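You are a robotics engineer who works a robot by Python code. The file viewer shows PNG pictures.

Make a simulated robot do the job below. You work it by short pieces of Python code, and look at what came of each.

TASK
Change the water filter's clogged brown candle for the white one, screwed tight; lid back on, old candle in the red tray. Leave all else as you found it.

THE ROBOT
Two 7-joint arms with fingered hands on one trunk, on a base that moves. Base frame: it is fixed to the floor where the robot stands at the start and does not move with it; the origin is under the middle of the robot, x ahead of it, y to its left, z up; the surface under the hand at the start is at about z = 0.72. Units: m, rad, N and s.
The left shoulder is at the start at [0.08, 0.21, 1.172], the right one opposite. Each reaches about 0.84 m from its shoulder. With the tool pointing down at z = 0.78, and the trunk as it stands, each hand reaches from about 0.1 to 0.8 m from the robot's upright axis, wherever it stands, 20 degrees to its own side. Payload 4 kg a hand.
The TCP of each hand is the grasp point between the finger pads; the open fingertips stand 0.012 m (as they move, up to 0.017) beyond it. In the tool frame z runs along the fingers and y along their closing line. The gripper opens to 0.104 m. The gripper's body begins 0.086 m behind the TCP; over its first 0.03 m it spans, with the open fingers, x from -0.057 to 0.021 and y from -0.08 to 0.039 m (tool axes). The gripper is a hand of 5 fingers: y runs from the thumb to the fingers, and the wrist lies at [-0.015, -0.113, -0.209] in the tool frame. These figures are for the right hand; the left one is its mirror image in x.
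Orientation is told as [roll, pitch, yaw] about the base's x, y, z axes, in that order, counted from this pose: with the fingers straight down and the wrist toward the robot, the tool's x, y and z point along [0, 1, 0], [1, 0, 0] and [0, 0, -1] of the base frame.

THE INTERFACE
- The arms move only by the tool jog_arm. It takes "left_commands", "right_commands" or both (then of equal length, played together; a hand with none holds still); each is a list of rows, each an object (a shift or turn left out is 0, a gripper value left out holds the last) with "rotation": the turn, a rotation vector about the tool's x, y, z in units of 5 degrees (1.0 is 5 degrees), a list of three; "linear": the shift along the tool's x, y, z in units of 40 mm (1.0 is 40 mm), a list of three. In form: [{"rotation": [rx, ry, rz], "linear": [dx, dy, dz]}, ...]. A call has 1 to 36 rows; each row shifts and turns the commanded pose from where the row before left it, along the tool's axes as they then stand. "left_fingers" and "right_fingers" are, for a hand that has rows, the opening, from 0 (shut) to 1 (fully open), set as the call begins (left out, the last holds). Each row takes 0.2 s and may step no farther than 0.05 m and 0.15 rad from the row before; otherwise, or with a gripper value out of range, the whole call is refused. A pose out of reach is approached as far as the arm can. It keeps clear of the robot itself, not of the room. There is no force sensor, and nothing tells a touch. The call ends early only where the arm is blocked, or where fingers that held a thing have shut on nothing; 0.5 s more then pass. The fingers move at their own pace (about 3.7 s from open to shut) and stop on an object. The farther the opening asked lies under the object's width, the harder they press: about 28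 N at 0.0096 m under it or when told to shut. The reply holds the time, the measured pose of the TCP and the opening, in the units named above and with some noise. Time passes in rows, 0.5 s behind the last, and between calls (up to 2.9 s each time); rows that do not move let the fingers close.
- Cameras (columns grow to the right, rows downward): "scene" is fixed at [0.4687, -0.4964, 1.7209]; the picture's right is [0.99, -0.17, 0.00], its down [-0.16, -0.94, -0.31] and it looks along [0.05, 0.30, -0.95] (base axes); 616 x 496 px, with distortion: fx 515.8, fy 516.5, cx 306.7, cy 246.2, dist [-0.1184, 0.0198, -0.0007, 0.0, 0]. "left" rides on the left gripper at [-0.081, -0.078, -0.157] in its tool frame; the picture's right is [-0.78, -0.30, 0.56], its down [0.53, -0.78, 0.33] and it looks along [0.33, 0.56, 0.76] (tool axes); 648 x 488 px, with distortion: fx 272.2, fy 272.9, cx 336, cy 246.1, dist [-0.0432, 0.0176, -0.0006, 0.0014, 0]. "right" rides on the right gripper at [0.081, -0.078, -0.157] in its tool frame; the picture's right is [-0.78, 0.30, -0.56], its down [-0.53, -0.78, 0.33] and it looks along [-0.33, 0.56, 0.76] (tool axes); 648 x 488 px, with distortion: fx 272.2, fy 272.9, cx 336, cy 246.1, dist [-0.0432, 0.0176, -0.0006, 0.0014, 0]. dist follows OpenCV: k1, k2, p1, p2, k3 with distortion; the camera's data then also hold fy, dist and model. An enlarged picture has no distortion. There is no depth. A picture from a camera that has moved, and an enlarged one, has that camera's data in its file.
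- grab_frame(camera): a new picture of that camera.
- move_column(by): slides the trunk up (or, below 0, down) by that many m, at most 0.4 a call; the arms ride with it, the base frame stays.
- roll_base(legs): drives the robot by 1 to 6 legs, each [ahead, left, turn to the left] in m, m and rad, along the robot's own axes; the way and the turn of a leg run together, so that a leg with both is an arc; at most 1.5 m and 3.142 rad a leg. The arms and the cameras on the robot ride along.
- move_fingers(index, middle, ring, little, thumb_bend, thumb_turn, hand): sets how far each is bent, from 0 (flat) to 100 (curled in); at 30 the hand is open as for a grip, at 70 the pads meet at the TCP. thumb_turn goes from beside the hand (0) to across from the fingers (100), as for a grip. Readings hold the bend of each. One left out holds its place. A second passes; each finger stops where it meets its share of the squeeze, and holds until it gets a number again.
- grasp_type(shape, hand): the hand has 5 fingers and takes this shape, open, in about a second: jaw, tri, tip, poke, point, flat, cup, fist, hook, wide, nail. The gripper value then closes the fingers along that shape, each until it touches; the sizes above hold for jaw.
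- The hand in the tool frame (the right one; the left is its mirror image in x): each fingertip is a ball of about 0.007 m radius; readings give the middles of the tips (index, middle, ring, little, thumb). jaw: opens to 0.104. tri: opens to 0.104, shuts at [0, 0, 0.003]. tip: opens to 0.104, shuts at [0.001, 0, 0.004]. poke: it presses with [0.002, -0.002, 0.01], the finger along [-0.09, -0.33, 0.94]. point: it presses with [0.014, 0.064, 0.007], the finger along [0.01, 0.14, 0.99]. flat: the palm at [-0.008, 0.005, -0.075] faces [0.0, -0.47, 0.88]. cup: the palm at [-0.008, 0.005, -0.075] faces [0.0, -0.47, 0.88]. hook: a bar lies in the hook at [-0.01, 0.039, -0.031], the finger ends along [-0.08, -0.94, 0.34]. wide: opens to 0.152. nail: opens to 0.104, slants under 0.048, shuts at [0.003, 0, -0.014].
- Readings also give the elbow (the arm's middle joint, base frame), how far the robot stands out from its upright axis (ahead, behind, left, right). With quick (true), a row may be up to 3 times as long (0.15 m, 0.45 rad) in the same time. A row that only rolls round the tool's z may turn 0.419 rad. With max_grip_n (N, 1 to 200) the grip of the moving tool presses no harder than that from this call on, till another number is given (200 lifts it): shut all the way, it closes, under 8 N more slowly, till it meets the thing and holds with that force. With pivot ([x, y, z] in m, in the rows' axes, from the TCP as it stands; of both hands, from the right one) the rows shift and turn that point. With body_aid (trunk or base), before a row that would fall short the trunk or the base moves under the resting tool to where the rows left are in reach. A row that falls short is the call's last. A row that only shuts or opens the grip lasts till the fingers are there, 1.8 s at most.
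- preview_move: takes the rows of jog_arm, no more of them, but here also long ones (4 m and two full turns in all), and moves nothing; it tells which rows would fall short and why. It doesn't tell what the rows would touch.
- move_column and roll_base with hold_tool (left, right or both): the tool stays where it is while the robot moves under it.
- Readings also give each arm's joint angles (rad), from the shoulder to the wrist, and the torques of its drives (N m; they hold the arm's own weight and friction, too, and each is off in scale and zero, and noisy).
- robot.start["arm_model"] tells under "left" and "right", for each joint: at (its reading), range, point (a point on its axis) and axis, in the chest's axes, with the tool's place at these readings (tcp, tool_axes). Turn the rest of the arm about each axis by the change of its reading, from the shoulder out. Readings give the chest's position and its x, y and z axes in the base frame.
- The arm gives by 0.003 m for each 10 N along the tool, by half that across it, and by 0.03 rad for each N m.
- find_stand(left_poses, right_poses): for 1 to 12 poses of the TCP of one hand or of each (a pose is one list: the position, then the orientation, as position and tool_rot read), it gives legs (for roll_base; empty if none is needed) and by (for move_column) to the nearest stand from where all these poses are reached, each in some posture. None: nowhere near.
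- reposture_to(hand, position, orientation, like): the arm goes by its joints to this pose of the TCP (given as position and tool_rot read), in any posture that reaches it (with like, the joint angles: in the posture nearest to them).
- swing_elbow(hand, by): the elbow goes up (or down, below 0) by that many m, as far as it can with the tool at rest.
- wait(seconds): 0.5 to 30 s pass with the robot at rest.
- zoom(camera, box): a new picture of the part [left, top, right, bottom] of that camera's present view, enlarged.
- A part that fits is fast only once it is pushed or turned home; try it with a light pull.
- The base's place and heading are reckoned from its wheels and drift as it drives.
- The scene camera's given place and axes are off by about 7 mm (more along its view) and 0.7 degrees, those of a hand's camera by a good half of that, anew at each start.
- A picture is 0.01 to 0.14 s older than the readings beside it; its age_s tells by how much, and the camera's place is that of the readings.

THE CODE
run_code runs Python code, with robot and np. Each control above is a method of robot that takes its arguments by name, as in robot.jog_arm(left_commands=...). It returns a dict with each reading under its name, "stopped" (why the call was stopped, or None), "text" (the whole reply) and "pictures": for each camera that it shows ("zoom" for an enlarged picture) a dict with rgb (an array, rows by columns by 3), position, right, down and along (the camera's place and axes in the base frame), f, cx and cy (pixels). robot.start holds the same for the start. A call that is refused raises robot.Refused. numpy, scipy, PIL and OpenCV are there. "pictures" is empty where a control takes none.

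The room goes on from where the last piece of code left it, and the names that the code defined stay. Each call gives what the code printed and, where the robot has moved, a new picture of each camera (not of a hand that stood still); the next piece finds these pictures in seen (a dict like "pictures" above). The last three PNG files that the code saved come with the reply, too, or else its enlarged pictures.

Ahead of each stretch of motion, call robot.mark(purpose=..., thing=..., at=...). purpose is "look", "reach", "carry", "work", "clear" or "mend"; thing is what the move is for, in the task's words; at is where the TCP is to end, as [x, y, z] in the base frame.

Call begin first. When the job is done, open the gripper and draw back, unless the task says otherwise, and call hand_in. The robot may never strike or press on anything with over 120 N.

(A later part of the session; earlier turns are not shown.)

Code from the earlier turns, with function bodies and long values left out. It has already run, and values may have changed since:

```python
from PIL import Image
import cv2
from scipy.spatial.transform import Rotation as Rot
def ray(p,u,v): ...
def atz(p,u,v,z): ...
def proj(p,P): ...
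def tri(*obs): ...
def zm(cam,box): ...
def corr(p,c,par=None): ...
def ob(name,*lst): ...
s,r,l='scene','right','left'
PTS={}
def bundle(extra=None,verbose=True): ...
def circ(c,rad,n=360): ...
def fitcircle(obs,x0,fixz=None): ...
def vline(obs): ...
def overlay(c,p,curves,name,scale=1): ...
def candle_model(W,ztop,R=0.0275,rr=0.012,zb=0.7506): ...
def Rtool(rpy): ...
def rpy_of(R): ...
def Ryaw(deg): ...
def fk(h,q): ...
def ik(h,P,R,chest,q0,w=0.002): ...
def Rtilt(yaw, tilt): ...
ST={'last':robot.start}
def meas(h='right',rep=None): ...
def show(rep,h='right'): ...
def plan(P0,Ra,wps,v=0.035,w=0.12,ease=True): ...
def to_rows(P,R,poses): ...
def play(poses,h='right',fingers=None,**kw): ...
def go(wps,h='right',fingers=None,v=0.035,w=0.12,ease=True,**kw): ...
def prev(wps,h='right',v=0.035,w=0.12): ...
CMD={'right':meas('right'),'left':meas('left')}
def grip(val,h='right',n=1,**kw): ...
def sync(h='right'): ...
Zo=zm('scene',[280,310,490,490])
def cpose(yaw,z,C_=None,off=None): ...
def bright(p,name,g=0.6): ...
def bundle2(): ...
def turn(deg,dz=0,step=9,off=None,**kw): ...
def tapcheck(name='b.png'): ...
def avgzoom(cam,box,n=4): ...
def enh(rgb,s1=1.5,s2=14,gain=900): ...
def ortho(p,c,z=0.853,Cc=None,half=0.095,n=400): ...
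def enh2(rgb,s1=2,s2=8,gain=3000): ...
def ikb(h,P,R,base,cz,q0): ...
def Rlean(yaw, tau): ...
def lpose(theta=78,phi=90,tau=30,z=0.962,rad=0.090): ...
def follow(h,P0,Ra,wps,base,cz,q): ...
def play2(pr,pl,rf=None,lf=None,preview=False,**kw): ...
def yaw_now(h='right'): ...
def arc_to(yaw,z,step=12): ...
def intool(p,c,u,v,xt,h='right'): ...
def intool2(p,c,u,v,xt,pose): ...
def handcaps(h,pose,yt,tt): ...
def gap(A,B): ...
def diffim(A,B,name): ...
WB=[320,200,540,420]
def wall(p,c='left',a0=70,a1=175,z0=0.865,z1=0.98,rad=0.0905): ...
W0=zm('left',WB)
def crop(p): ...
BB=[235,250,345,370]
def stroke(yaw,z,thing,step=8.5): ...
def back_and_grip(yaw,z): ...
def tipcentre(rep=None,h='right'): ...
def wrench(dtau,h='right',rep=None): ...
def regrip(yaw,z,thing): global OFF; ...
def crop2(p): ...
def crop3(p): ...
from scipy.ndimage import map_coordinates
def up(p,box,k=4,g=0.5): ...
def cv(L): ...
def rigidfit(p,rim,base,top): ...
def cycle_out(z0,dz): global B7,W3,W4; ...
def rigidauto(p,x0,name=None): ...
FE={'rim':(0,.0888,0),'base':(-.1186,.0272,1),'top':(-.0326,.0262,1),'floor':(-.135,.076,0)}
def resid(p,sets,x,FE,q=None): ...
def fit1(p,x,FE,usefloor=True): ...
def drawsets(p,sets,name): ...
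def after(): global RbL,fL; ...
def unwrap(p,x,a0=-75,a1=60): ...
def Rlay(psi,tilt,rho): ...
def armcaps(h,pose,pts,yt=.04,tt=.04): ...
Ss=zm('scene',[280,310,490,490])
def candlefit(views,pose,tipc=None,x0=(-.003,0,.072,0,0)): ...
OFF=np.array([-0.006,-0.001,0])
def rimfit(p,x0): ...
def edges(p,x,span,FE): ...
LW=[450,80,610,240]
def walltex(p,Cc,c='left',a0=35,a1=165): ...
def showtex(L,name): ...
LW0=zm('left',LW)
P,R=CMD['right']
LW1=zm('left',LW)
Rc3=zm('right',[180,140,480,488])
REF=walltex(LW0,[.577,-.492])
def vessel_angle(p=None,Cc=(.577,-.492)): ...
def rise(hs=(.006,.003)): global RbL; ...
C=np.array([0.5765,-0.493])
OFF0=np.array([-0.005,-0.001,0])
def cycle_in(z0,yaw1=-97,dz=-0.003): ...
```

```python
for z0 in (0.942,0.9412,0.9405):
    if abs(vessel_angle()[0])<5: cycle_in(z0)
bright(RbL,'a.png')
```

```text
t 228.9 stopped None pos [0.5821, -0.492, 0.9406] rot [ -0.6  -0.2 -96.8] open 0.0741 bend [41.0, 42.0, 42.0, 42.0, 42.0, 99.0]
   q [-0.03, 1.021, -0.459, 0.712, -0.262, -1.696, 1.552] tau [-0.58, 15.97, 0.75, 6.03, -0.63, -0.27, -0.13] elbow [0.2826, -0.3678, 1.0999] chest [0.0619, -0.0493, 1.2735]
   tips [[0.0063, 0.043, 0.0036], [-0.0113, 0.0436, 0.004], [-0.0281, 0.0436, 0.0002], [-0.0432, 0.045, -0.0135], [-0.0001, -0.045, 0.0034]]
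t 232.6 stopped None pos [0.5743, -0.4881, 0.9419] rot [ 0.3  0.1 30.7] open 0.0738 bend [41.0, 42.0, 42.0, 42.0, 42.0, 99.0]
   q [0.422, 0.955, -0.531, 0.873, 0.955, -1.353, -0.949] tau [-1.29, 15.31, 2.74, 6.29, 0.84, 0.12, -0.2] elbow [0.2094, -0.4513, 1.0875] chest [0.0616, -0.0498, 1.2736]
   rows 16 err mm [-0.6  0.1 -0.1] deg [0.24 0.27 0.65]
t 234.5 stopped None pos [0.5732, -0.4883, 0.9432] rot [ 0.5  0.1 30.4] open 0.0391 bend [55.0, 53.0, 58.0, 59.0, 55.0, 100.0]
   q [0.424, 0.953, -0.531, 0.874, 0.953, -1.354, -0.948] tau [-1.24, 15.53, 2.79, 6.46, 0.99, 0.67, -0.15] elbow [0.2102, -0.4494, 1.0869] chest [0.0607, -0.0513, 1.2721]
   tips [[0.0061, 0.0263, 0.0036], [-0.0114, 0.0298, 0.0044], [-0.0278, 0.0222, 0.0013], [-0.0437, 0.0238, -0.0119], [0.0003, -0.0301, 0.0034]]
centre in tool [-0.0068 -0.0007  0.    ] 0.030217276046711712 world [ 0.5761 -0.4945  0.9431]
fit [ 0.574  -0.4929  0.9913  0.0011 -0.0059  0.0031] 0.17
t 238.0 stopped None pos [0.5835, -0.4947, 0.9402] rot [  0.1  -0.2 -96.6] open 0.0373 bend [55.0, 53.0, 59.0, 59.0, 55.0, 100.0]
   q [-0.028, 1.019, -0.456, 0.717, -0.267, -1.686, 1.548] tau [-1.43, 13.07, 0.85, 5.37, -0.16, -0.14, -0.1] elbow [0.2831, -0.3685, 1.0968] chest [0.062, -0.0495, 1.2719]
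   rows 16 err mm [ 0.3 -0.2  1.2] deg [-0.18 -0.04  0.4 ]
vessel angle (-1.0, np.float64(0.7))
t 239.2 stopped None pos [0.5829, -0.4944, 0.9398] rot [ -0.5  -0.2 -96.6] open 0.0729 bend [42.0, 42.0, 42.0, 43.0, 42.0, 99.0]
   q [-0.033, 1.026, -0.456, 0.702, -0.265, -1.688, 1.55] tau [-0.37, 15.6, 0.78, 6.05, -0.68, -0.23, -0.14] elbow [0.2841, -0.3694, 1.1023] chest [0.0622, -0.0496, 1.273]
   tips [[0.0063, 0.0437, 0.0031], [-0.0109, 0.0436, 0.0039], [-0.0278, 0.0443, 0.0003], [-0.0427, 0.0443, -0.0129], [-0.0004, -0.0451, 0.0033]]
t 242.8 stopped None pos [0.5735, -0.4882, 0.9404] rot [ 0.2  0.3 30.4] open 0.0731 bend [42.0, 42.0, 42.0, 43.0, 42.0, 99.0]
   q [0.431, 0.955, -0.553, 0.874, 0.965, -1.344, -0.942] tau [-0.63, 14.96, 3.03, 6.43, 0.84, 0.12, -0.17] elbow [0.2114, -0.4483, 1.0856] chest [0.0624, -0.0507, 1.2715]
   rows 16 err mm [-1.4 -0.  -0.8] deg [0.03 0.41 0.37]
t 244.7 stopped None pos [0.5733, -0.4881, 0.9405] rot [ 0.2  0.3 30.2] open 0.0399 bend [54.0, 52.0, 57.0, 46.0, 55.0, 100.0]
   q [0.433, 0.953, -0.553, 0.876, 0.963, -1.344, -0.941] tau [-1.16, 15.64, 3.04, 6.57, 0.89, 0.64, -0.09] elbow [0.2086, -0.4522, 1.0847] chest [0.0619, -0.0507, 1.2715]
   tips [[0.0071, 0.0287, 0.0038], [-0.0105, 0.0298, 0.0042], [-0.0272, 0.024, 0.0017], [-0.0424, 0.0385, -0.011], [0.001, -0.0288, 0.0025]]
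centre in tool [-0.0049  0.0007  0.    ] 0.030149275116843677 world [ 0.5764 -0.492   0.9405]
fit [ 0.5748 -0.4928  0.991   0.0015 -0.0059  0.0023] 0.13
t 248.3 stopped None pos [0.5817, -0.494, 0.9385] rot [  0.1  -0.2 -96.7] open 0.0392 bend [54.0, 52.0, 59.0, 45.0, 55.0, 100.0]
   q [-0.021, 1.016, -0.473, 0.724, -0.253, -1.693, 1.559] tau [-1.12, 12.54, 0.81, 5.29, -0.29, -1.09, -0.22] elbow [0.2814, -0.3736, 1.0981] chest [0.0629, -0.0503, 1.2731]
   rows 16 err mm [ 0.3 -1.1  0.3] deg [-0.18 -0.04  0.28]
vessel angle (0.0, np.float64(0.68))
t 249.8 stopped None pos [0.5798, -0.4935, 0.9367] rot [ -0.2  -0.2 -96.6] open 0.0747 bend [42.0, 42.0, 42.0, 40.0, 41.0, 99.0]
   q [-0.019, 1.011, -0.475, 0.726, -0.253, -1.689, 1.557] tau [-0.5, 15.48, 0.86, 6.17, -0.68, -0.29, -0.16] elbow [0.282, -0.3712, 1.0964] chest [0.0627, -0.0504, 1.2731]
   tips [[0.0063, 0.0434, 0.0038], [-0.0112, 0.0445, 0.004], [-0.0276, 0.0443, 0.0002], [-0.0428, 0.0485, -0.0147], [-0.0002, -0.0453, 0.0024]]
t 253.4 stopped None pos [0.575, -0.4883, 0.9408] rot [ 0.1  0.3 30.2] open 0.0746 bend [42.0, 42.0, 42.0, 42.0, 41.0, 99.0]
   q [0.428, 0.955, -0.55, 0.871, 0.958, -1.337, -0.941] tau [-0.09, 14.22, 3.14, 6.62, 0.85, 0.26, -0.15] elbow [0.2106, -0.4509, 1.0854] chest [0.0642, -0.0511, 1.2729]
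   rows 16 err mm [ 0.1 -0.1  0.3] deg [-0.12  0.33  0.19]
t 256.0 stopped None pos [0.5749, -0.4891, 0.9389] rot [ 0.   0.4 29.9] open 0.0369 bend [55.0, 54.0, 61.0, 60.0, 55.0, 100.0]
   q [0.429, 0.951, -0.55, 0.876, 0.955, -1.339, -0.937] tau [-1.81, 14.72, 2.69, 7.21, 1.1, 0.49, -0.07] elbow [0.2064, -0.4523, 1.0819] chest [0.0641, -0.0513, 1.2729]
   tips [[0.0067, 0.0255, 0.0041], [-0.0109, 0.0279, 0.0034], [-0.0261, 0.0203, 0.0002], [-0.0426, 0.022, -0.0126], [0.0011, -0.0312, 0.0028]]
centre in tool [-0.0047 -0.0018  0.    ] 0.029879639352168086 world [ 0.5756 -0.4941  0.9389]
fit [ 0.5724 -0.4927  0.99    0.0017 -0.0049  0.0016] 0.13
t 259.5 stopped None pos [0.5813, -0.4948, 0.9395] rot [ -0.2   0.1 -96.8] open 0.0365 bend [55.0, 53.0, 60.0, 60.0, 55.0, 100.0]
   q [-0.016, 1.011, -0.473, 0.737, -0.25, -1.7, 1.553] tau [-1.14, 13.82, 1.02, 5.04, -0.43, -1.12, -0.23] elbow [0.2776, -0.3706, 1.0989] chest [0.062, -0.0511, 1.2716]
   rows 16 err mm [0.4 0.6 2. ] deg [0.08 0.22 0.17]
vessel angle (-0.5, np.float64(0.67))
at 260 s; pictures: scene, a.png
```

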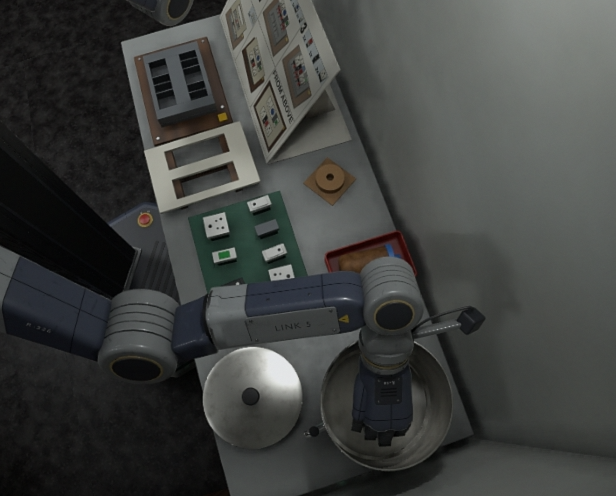

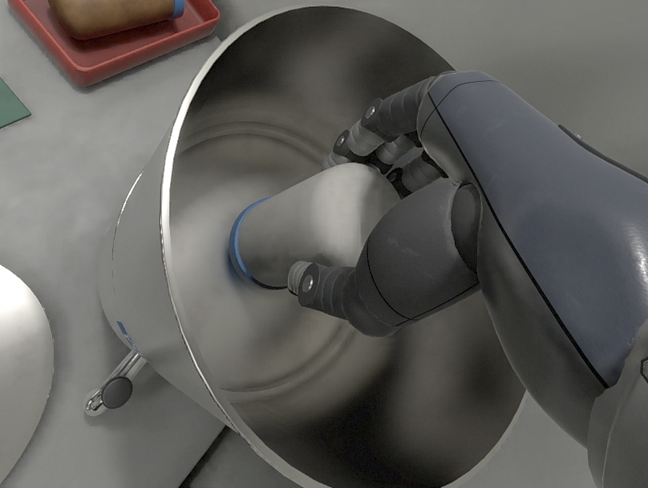

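```python
cycle_in(0.940)
bright(zm('left',LW),'a.png')
```

```text
t 261.6 stopped None pos [0.5791, -0.4948, 0.9378] rot [ -0.3   0.1 -96.7] open 0.0736 bend [42.0, 42.0, 42.0, 43.0, 42.0, 99.0]
   q [-0.014, 1.007, -0.475, 0.738, -0.25, -1.698, 1.55] tau [-0.41, 15.08, 0.62, 6.39, -0.7, -0.27, -0.19] elbow [0.2794, -0.3726, 1.0969] chest [0.0628, -0.0501, 1.2715]
   tips [[0.006, 0.0444, 0.0036], [-0.0113, 0.0429, 0.0038], [-0.0288, 0.0444, 0.0006], [-0.0423, 0.0449, -0.0135], [-0.0002, -0.0444, 0.0023]]
t 265.3 stopped None pos [0.5735, -0.4887, 0.9406] rot [ 0.2  0.2 30. ] open 0.0736 bend [42.0, 42.0, 42.0, 43.0, 42.0, 99.0]
   q [0.438, 0.955, -0.567, 0.876, 0.974, -1.335, -0.935] tau [-0.72, 14.7, 2.81, 6.37, 0.71, 0.27, -0.14] elbow [0.2063, -0.4554, 1.0875] chest [0.0622, -0.0507, 1.2739]
   rows 16 err mm [-1.4 -0.5  0.6] deg [0.03 0.28 0.02]
t 267.4 stopped None pos [0.5729, -0.4884, 0.9404] rot [ 0.2  0.2 30. ] open 0.04 bend [54.0, 53.0, 58.0, 46.0, 55.0, 100.0]
   q [0.438, 0.955, -0.567, 0.876, 0.974, -1.337, -0.935] tau [-0.71, 15.85, 3.11, 6.17, 0.78, 0.63, -0.19] elbow [0.207, -0.4563, 1.0863] chest [0.0619, -0.0505, 1.2739]
   tips [[0.0065, 0.0267, 0.0039], [-0.0121, 0.0288, 0.0039], [-0.0284, 0.0224, 0.0011], [-0.0427, 0.0406, -0.0119], [0.0014, -0.0294, 0.003]]
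centre in tool [-0.0064 -0.0005  0.    ] 0.029993417158195097 world [ 0.5757 -0.4942  0.9404]
fit [ 0.5718 -0.4915  0.9896  0.0016 -0.0051  0.001 ] 0.13
t 271.0 stopped None pos [0.5809, -0.4945, 0.9392] rot [ -0.5   0.2 -97.2] open 0.0387 bend [55.0, 53.0, 60.0, 45.0, 55.0, 100.0]
   q [-0.021, 1.03, -0.483, 0.702, -0.234, -1.691, 1.564] tau [-0.92, 15.58, 0.97, 5.98, -0.62, -0.04, -0.03] elbow [0.2826, -0.3726, 1.1018] chest [0.0626, -0.0515, 1.2728]
   rows 16 err mm [-1.9 -0.3  2.2] deg [ 0.28  0.43 -0.23]
vessel angle (-1.5, np.float64(0.78))
at 271 s; pictures: scene, a.png
```

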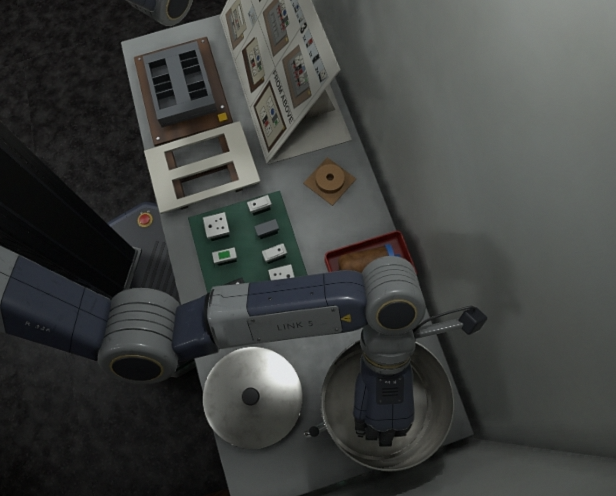

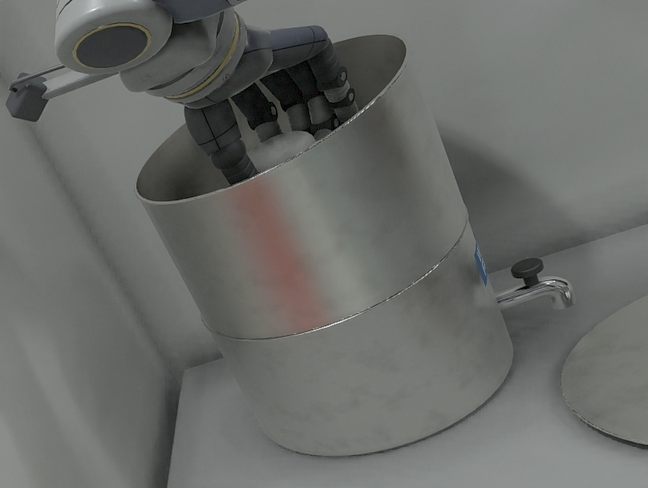

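```python
robot.mark(purpose='work',thing='white candle',at=cpose(30,0.939)[0].tolist())
rep=grip(0.7);OFF=OFF0.copy();C=np.array([0.576,-0.493]);sync('left')
LP=(np.array([0.5925,-0.4062,0.970]),Rlean(-93,28));Rl=LP[1]
pl=plan(*CMD['left'],[(np.array([.55,-.12,1.14]),Rlean(-75,30)),(LP[0]+[-0.004,0.06,0.07],Rl)],v=0.032,ease=True)
pl=pl[:-1]+plan(*pl[-2],[(LP[0]+[-0.004,0.06,0.07],Rl),(LP[0]+[0,0.011,0.027],Rl),LP],v=0.018,ease=False)
pr=arc_to(30,0.939,step=8.5);print(len(pl),len(pr))
print([gap(handcaps('right',pr[min(i,len(pr)-1)],.044,.044),handcaps('left',pl[i],.029,.029))[0] for i in range(len(pl))])
t=play2(pr,pl,preview=True)
if 'every row is in reach' in t:
    robot.mark(purpose='reach',thing="rim of the water filter's upper vessel, to hold it",at=LP[0].tolist())
    rep=play2(pr,pl);CMD['right']=pr[-1];TF30=np.array(rep['right_joint torques']);TFL=np.array(rep['left_joint torques'])
    rise((0.0,0.002));bright(RbL,'a.png')
```

```text
t 272.5 stopped None pos [0.5817, -0.4936, 0.9389] rot [ -0.6   0.2 -97.1] open 0.073 bend [42.0, 42.0, 42.0, 40.0, 42.0, 99.0]
   q [-0.021, 1.028, -0.485, 0.702, -0.234, -1.691, 1.562] tau [-0.66, 15.44, 1.15, 6.13, -0.67, -0.33, -0.15] elbow [0.2826, -0.3726, 1.1018] chest [0.062, -0.0501, 1.272]
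   tips [[0.0061, 0.0437, 0.0039], [-0.0109, 0.0444, 0.0045], [-0.0279, 0.0445, 0.0], [-0.0432, 0.0479, -0.0139], [0.0, -0.0443, 0.0028]]
23 16
[425, 395, 362, 333, 306, 283, 251, 219, 192, 170, 153, 142, 136, 135, 122, 89, 74, 60, 46, 34, 23, 13, 6]
every row is in reach
left fingertips at the last pose, as now bent (base frame): [[0.585, -0.432, 0.977], [0.602, -0.433, 0.977], [0.619, -0.433, 0.981], [0.633, -0.43, 0.992], [0.594, -0.38, 0.95]]
right fingertips at the last pose, as now bent (base frame): [[0.607, -0.461, 0.935], [0.617, -0.475, 0.935], [0.625, -0.49, 0.939], [0.636, -0.501, 0.953], [0.534, -0.51, 0.936]]
t 278.3 stopped None pos [0.573, -0.4873, 0.9389] rot [ 0.5  0.2 30.3] open 0.073 bend [42.0, 42.0, 42.0, 42.0, 42.0, 99.0]
   q [0.443, 0.956, -0.588, 0.881, 0.988, -1.333, -0.929] tau [-0.66, 14.56, 2.81, 6.35, 0.79, 0.2, -0.15] elbow [0.2072, -0.4548, 1.0883] chest [0.0627, -0.0519, 1.272]
t 278.3 stopped None pos [0.5907, -0.4074, 0.9692] rot [ -0.1 -27.7 -92.6] open 0.0438 bend [54.0, 53.0, 53.0, 53.0, 53.0, 100.0]
   q [-0.075, 0.922, -0.581, 0.77, 1.407, -0.878, -1.126] tau [0.48, 13.55, 0.69, 4.77, 0.58, 0.83, 0.2] elbow [0.4211, 0.0238, 1.0785] chest [0.0627, -0.0519, 1.272]
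fit [ 0.5737 -0.4922  0.9892  0.0024 -0.0068 -0.0003] 0.16
at 278 s; pictures: scene, right, left, a.png
```

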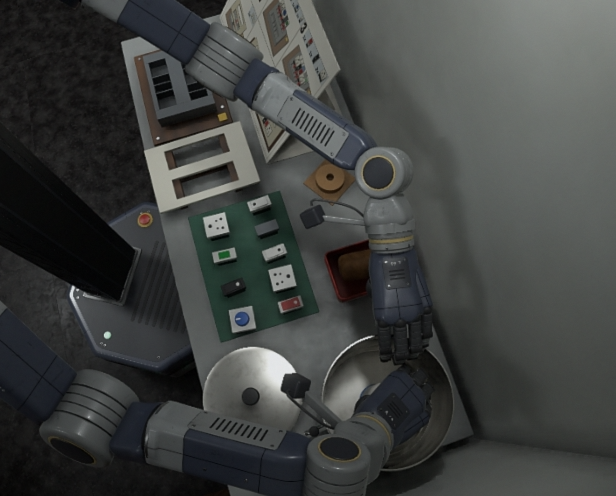

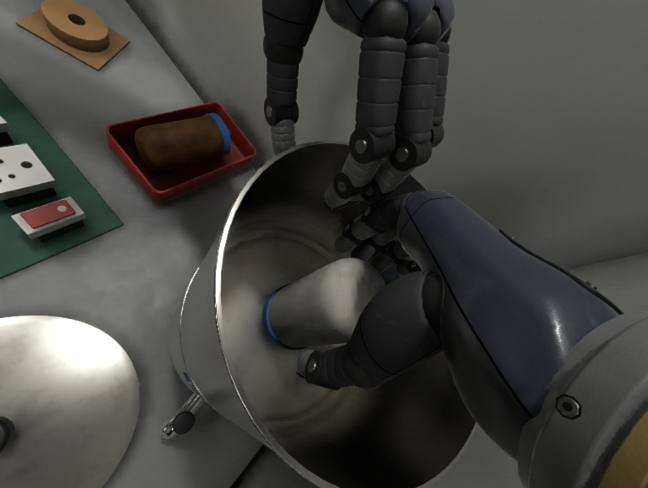

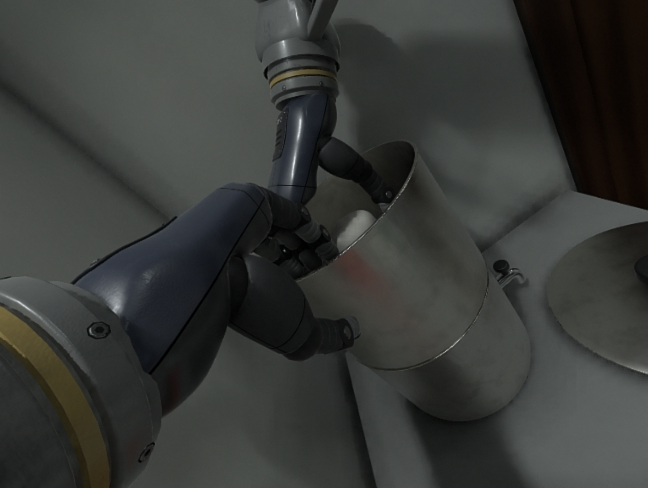

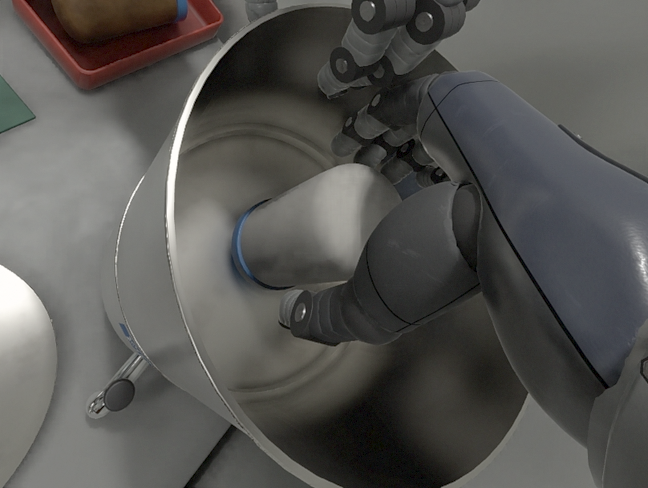

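```python
robot.mark(purpose='work',thing='white candle',at=cpose(-40,0.938)[0].tolist())
keep=CMD['right'];Pl,Rl=CMD['left']
rep=play2([keep]*8,[(Pl+[0.0005,0.001,0],Rl)],rf=0.0,lf=0.0);CMD['right']=keep
OFF,rr=tipcentre();P,R=meas();print('centre',OFF,P+R@OFF)
WT0=zm('left',WB);Bt0=zm('right',BB);print(vessel_angle(WT0,(.575,-.4925)))
def tighten(yaw,step=5):
    rep=play(arc_to(yaw,0.9385,step=step));print('   left tau',rep['left_joint torques'],rep['left_position']);print('   tips',rep['right_fingertips'])
    print('   vessel',vessel_angle(zm('left',WB),(.575,-.4925)));return rep
rep=tighten(-5)
Bt1=zm('right',BB);Image.fromarray(np.hstack([crop2(Bt0),crop2(Bt1)])).save('a.png')
```

```text
t 280.4 stopped None pos [0.5727, -0.4873, 0.9389] rot [ 0.5  0.2 30.3] open 0.0384 bend [54.0, 52.0, 58.0, 59.0, 55.0, 100.0]
   q [0.443, 0.956, -0.588, 0.881, 0.99, -1.333, -0.929] tau [-0.18, 15.49, 2.64, 6.13, 0.55, 0.43, -0.14] elbow [0.2072, -0.4548, 1.0883] chest [0.0624, -0.0523, 1.272]
t 280.4 stopped None pos [0.592, -0.4054, 0.9675] rot [  0.1 -27.4 -92.8] open 0.0035 bend [70.0, 70.0, 61.0, 51.0, 67.0, 100.0]
   q [-0.073, 0.92, -0.581, 0.766, 1.407, -0.88, -1.131] tau [1.25, 12.73, 0.4, 3.9, 0.3, 0.63, 0.13] elbow [0.4221, 0.0245, 1.076] chest [0.0624, -0.0523, 1.272]
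centre [-0.0065  0.0001  0.    ] [ 0.5761 -0.4928  0.9388]
(32.5, np.float64(0.1))
t 282.5 stopped None pos [0.5755, -0.4862, 0.9386] rot [-0.1  0.2 -4.8] open 0.0374 bend [54.0, 52.0, 59.0, 59.0, 55.0, 100.0]
   q [0.443, 0.789, -0.613, 1.192, 0.536, -1.215, -0.161] tau [1.79, 13.83, 3.37, 6.5, -0.72, 0.75, -0.25] elbow [0.1818, -0.4294, 1.049] chest [0.0626, -0.0517, 1.272]
   rows 8 err mm [-1.   0.3  0.1] deg [-0.04  0.18  0.24]
   left tau [2.41, 13.33, 1.42, 4.12, 0.63, 0.9, 0.25] [0.5913, -0.4051, 0.9668]
   tips [[0.0062, 0.0273, 0.0037], [-0.0109, 0.0314, 0.0049], [-0.028, 0.0236, 0.0003], [-0.0432, 0.0246, -0.012], [-0.0001, -0.0283, 0.003]]
   vessel (33.5, np.float64(0.1))
at 282 s; pictures: scene, right, left, a.png
```

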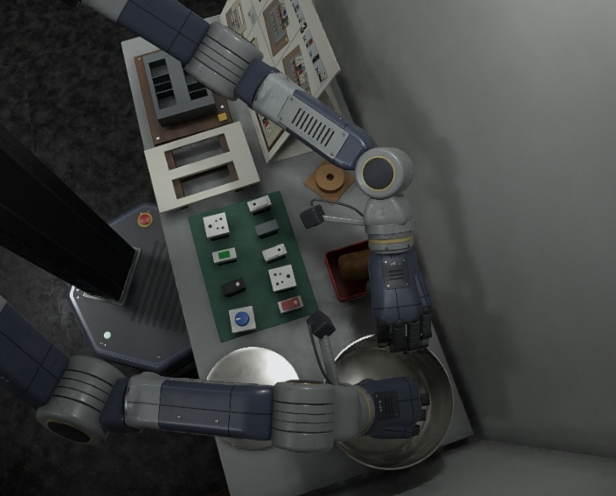

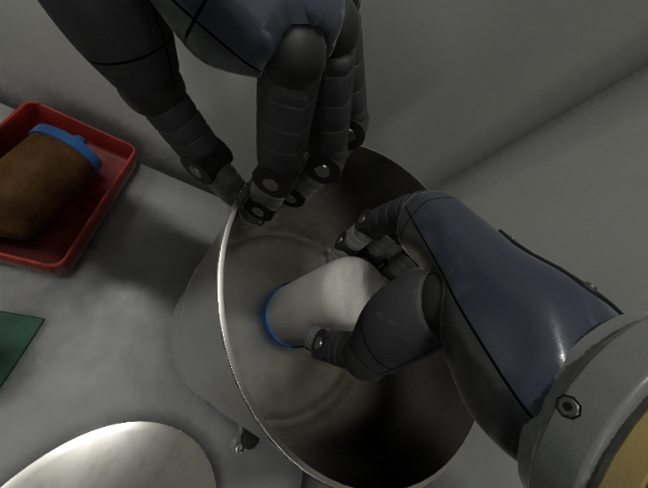

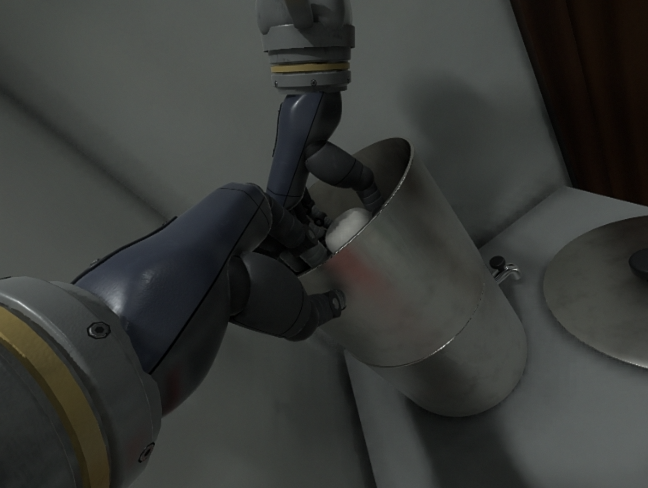

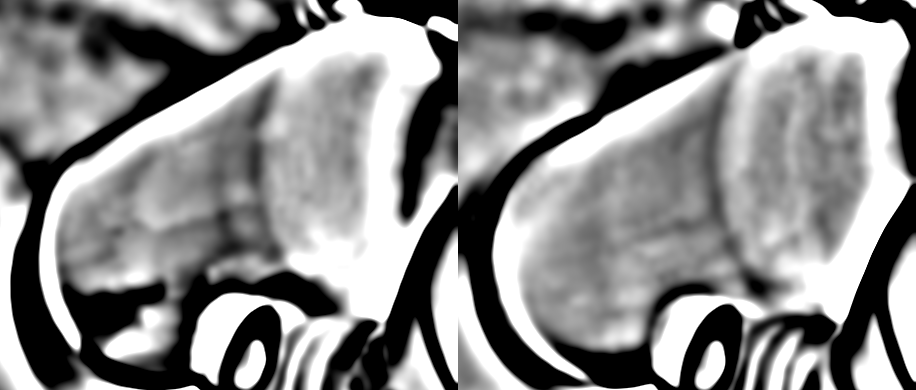

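```python
def vessel_angle(p=None,Cc=(.577,-.492)):
    T=walltex(p or zm('left',LW),Cc)[60:130,50:215];best=[]
    for sft in range(-130,131):
        lo=50-sft;a0=max(lo,0);a1=min(lo+165,260)
        if a1-a0<60: continue
        best.append((np.corrcoef(REF[60:130,a0:a1].ravel(),T[:,a0-lo:a1-lo].ravel())[0,1],sft*.5))
    b=max(best);return b[1],round(float(b[0]),2)
print(vessel_angle(W0,(.5705,-.4915)),vessel_angle(WT0,(.575,-.4925)))
rep=tighten(-30)
Bt2=zm('right',BB);Image.fromarray(np.hstack([crop2(Bt1),crop2(Bt2)])).save('a.png')
```

```text
(-6.0, 0.71) (0.0, 0.19)
t 284.2 stopped None pos [0.5792, -0.4858, 0.9396] rot [  0.2   0.1 -29.5] open 0.0365 bend [55.0, 52.0, 58.0, 59.0, 58.0, 100.0]
   q [0.36, 0.759, -0.627, 1.246, 0.194, -1.271, 0.394] tau [1.66, 14.14, 4.03, 6.07, -1.21, 0.43, -0.06] elbow [0.1893, -0.4141, 1.0443] chest [0.0627, -0.0518, 1.2725]
   rows 6 err mm [0.1 1.5 1.1] deg [ 0.18 -0.04  0.55]
   left tau [2.39, 13.07, 1.66, 4.05, 0.67, 1.17, 0.49] [0.5914, -0.4051, 0.9667]
   tips [[0.0076, 0.0261, 0.0045], [-0.0101, 0.0297, 0.0049], [-0.028, 0.0236, 0.0003], [-0.0432, 0.0246, -0.012], [-0.002, -0.0298, 0.0032]]
   vessel (-2.5, 0.4)
at 284 s; pictures: scene, right, a.png
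```

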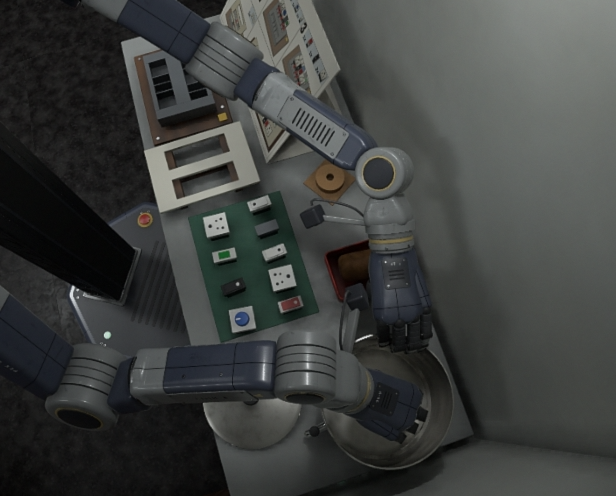

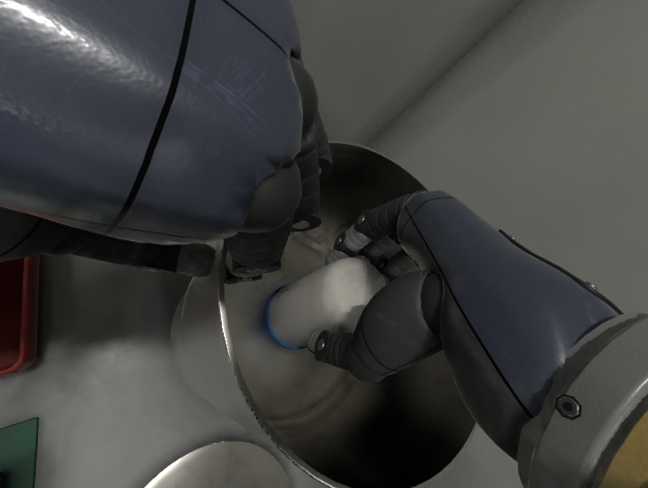

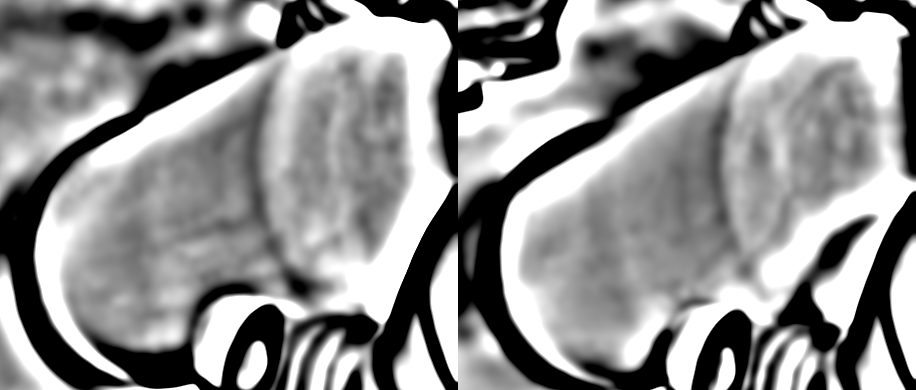

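```python
print(wrench(np.array(ST['last']['right_joint torques'])-[-0.6,13.4,2.4,6.3,-0.15,0.55,-0.17]),wrench(np.array(ST['last']['left_joint torques'])-TFL,'left'))
WT2=zm('left',WB)
rep=tighten(-45,step=4)
print(wrench(np.array(rep['right_joint torques'])-[-0.6,13.6,2.1,6.3,-0.37,0.38,-0.17]),wrench(np.array(rep['left_joint torques'])-TFL,'left'))
Bt3=zm('right',BB);Image.fromarray(np.hstack([crop2(Bt2),crop2(Bt3)])).save('a.png');WT3=zm('left',WB);diffim(WT2,WT3,'b.png')
```

```text
(array([-1.99, -3.81,  1.28,  0.  , -0.17, -0.25]), array([1.89, 0.76, 0.82, 0.19, 0.44, 0.11])) (array([ 1.4 ,  2.73, -0.54, -0.52,  0.31,  0.24]), array([1.91, 1.83, 0.74, 0.27, 0.27, 0.43]))
t 285.7 stopped None pos [0.5805, -0.4864, 0.9387] rot [  0.2  -0.1 -44.1] open 0.0365 bend [55.0, 52.0, 58.0, 59.0, 58.0, 100.0]
   q [0.281, 0.77, -0.609, 1.22, 0.021, -1.354, 0.684] tau [2.55, 13.58, 3.37, 4.99, -1.31, -0.08, -0.05] elbow [0.2031, -0.4038, 1.0448] chest [0.063, -0.0518, 1.2725]
   rows 5 err mm [-0.   2.   0.2] deg [ 0.08 -0.24  0.88]
   left tau [3.34, 12.54, 1.26, 4.07, 0.51, 1.05, 0.57] [0.5923, -0.4055, 0.9675]
   tips [[0.0064, 0.0256, 0.0036], [-0.0109, 0.0301, 0.0038], [-0.028, 0.0236, 0.0003], [-0.0432, 0.0246, -0.012], [-0.002, -0.0298, 0.0032]]
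   vessel (-1.5, 0.35)
(array([-1.3 , -5.3 , -1.01,  0.3 , -0.02, -0.15]), array([1.93, 0.71, 0.8 , 0.18, 0.44, 0.14])) (array([-1.76,  6.97,  0.07, -0.64, -0.08,  1.  ]), array([1.92, 1.84, 0.74, 0.27, 0.27, 0.43]))
at 286 s; pictures: scene, right, a.png, b.png
```

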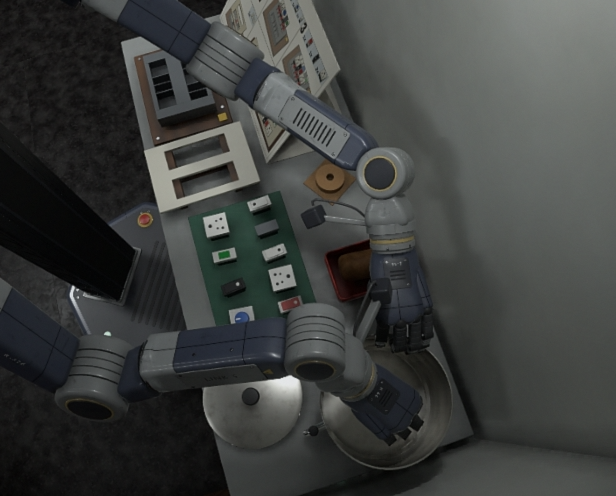

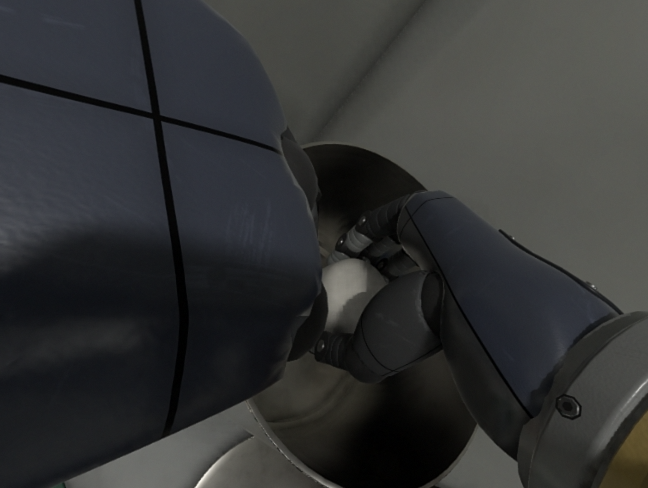

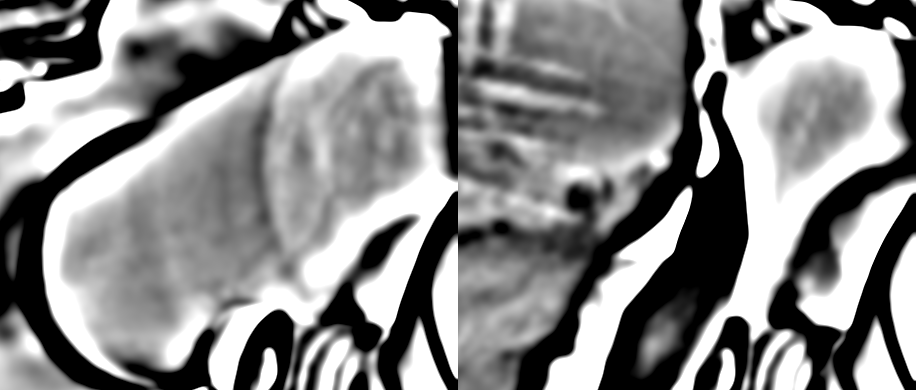

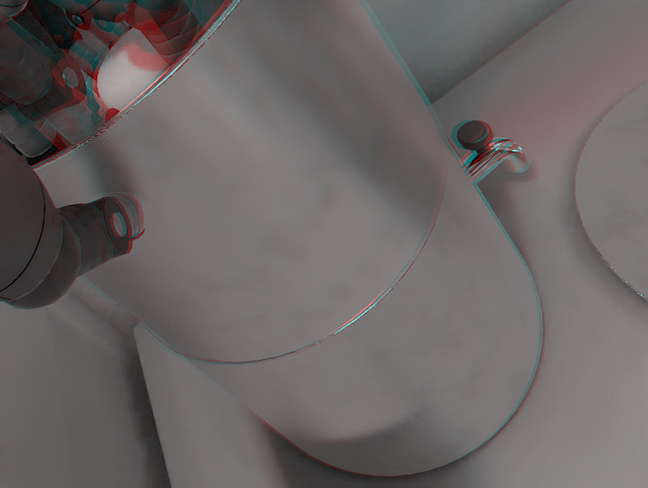

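```python
rep=tighten(-65,step=4)
print(wrench(np.array(rep['right_joint torques'])-[-0.6,14.3,1.7,6.3,-0.6,0.1,-0.17]),wrench(np.array(rep['left_joint torques'])-TFL,'left'))
Bt4=zm('right',BB);Image.fromarray(np.hstack([crop2(Bt3),crop2(Bt4)])).save('a.png');WT4=zm('left',WB);diffim(WT3,WT4,'b.png')
```

```text
t 287.2 stopped None pos [0.5818, -0.4875, 0.9377] rot [ -0.2   0.3 -62.7] open 0.0337 bend [59.0, 54.0, 57.0, 59.0, 58.0, 100.0]
   q [0.166, 0.824, -0.574, 1.112, -0.131, -1.492, 1.021] tau [4.1, 16.2, 3.54, 5.12, -2.14, 0.88, 0.69] elbow [0.2312, -0.393, 1.0577] chest [0.0628, -0.0518, 1.2724]
   rows 6 err mm [-0.   2.7 -0.8] deg [0.23 0.31 2.26]
   left tau [1.23, 11.86, 1.13, 4.43, 1.05, -0.36, 0.91] [0.5929, -0.4043, 0.9665]
   tips [[0.0071, 0.022, 0.0026], [-0.0101, 0.0282, 0.004], [-0.0278, 0.0239, -0.0005], [-0.0432, 0.0246, -0.012], [-0.0097, -0.0328, 0.0014]]
   vessel (-6.0, 0.44)
(array([ 4.18, -9.36, -2.11,  0.35, -0.41, -0.57]), array([2.03, 0.67, 0.76, 0.18, 0.44, 0.19])) (array([-3.49,  6.83,  1.56, -0.11,  0.58,  0.18]), array([1.94, 1.85, 0.74, 0.27, 0.27, 0.44]))
at 287 s; pictures: scene, right, a.png, b.png
```

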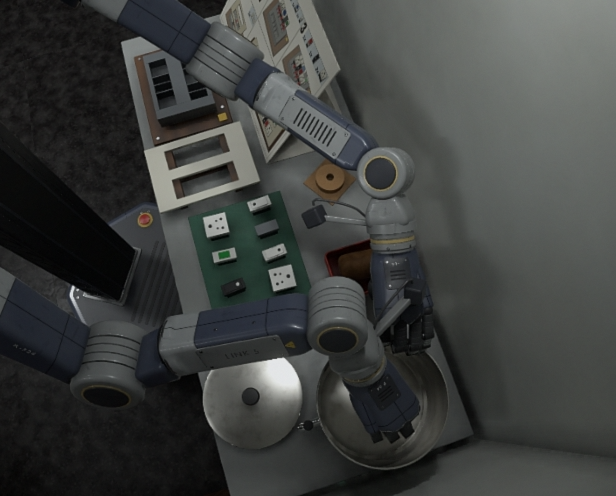

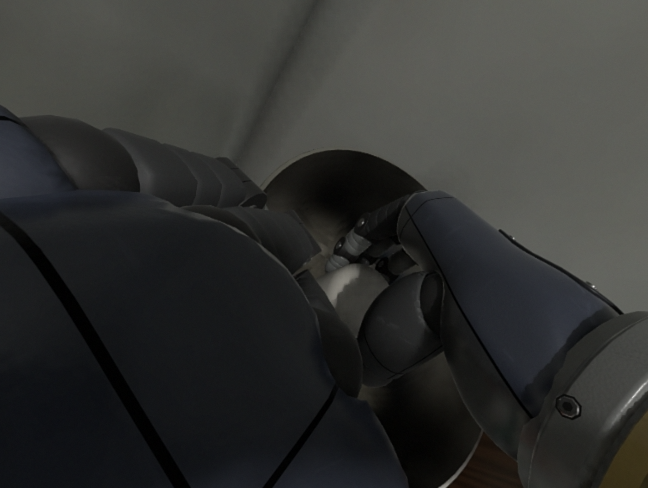

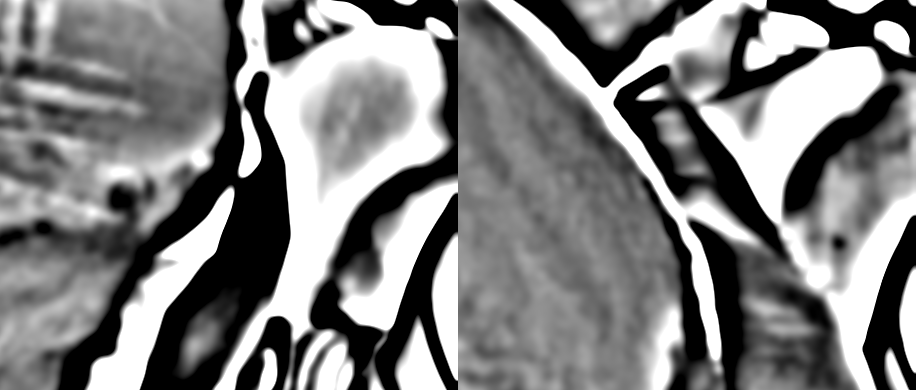

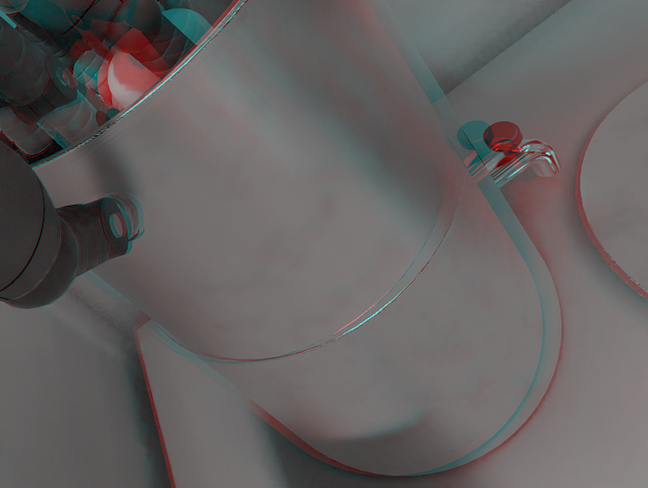

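```python
def polar(p,c,Cc,z=0.849):
    A,Rr=np.meshgrid(np.radians(np.arange(0,360,1.)),np.arange(.042,.072,.0008))
    P=np.stack([Cc[0]+Rr*np.cos(A),Cc[1]+Rr*np.sin(A),np.full_like(A,z)],-1)
    uv=proj(corr(p,c),P.reshape(-1,3)).reshape(*A.shape,2).astype(np.float32)
    g=np.log(cv2.remap(np.asarray(p['rgb'],np.float32),uv[...,0],uv[...,1],cv2.INTER_LINEAR).mean(2)+3)
    g=cv2.GaussianBlur(g,(0,0),1.)-cv2.GaussianBlur(g,(0,0),3);g-=np.median(g,1)[:,None];return np.clip(g,-.012,.012)
A0=polar(Zo,s,(.5713,-.4911));A1=polar(Ss,s,(.5788,-.4914))
cc=[(round(np.corrcoef(np.roll(A0,k,1).ravel(),A1.ravel())[0,1],2),k) for k in range(-180,180)];print(sorted(cc)[-4:])
robot.mark(purpose='clear',thing='white candle',at=cpose(5,0.939)[0].tolist())
rep=grip(0.75);OFF=OFF0.copy();C=np.array([0.574,-0.4925])
rep=play(arc_to(5,0.939,step=8.5));show(rep,'left')
f=rise((0.0,0.002));print(vessel_angle(zm('left',WB),(.573,-.492)));bright(RbL,'a.png');bright(zm('left',[230,130,560,430]),'b.png')
```

```text
[(np.float64(0.52), 4), (np.float64(0.52), 5), (np.float64(0.53), 2), (np.float64(0.53), 3)]
t 288.7 stopped None pos [0.5817, -0.4901, 0.9376] rot [ -0.1   0.2 -64.6] open 0.0788 bend [40.0, 40.0, 40.0, 40.0, 40.0, 99.0]
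   q [0.157, 0.834, -0.569, 1.091, -0.143, -1.501, 1.049] tau [-0.56, 13.89, 1.85, 6.46, -0.52, 0.13, -0.16] elbow [0.2304, -0.3918, 1.0598] chest [0.0625, -0.0518, 1.2725]
   tips [[0.0061, 0.0464, 0.0033], [-0.0114, 0.0457, 0.0038], [-0.028, 0.0458, -0.0003], [-0.0426, 0.0476, -0.0132], [-0.0003, -0.0473, 0.0032]]
t 291.1 stopped None pos [0.5751, -0.4869, 0.9402] rot [0.1 0.3 5.3] open 0.078 bend [40.0, 40.0, 40.0, 40.0, 40.0, 99.0]
   q [0.463, 0.822, -0.604, 1.134, 0.681, -1.234, -0.386] tau [-0.89, 13.75, 2.93, 6.44, 0.44, 0.47, -0.06] elbow [0.1849, -0.44, 1.054] chest [0.0628, -0.0534, 1.2735]
   rows 10 err mm [0.5 0.5 1.2] deg [0.09 0.3  0.33]
t 291.1 stopped None pos [0.5916, -0.4056, 0.9682] rot [  0.7 -27.1 -93.4] open 0.0028 bend [70.0, 70.0, 62.0, 53.0, 67.0, 100.0]
   q [-0.072, 0.923, -0.585, 0.766, 1.401, -0.881, -1.134] tau [1.16, 13.83, 1.69, 4.8, 1.0, 1.48, 0.67] elbow [0.4263, 0.0241, 1.0776] chest [0.0628, -0.0534, 1.2735]
fit [ 0.571  -0.4886  0.99   -0.0033 -0.0046 -0.0004] 0.19
(-4.0, 0.82)
at 291 s; pictures: scene, right, a.png, b.png
```

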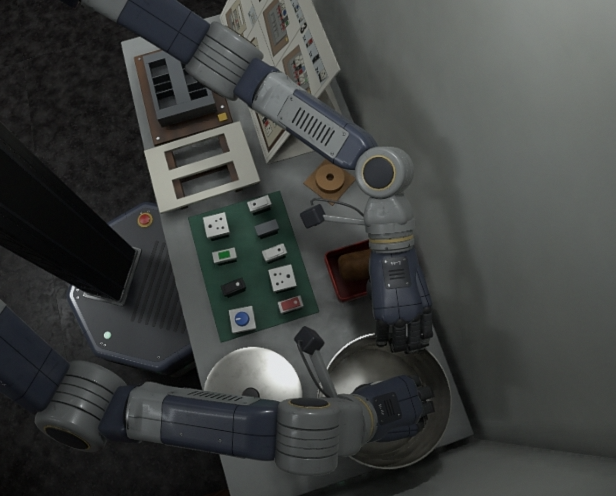

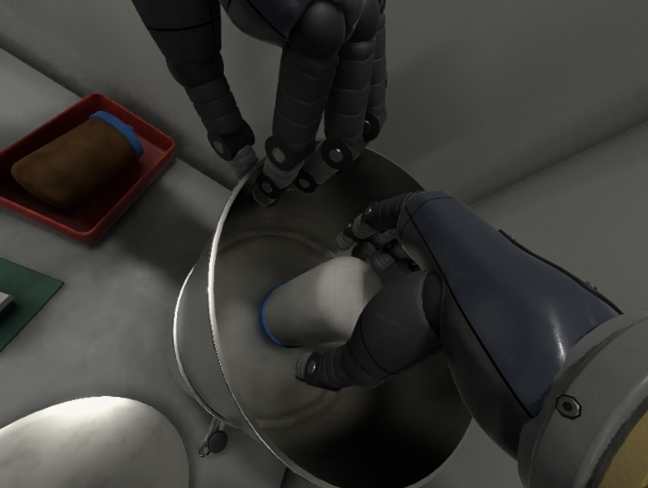

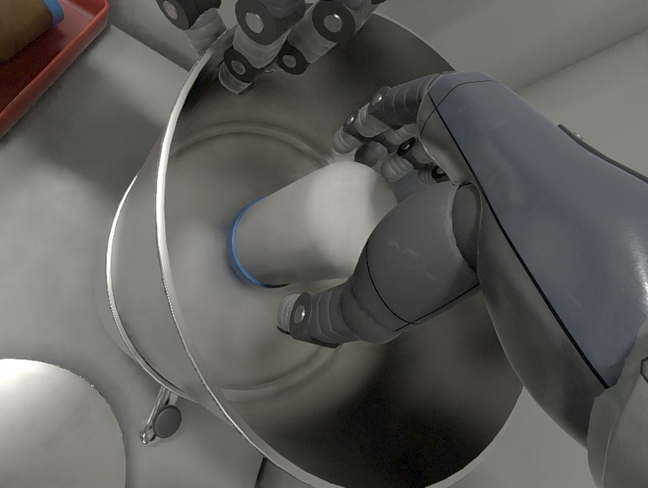

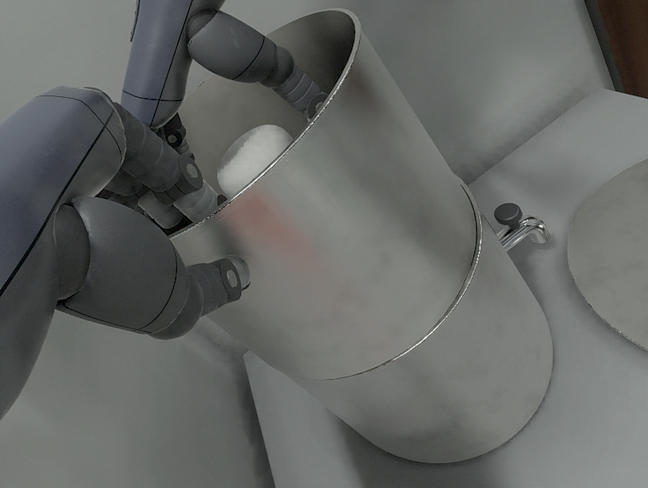

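```python
idx=np.r_[172:232,305:355]
cc=[(round(float(np.corrcoef(A0[:,idx].ravel(),A1[:,(idx+k)%360].ravel())[0,1]),2),k) for k in range(-180,180)];print(sorted(cc)[-5:])
Image.fromarray(cv2.resize((128+np.vstack([A0,A1])*10000).clip(0,255).astype(np.uint8),None,fx=3,fy=4)).save('a.png')
q=corr(RbL,r)
print('lower rim',fitcircle([(r,RbL,[(107,265),(112,220),(130,185),(113,320),(135,357),(170,390)])],[.57,-.49,.857,.092],.857))
print('tap',atz(q,167,420,.7829),PTS['tap'])
```

```text
[(0.29, 22), (0.43, 26), (0.44, 23), (0.53, 24), (0.53, 25)]
lower rim (array([ 0.5675, -0.4878,  0.857 ,  0.089 ]), np.float64(0.0006807001632195137))
tap [ 0.4602 -0.5111  0.7829] [ 0.4618 -0.5141  0.7829]
at 291 s; pictures: a.png
```

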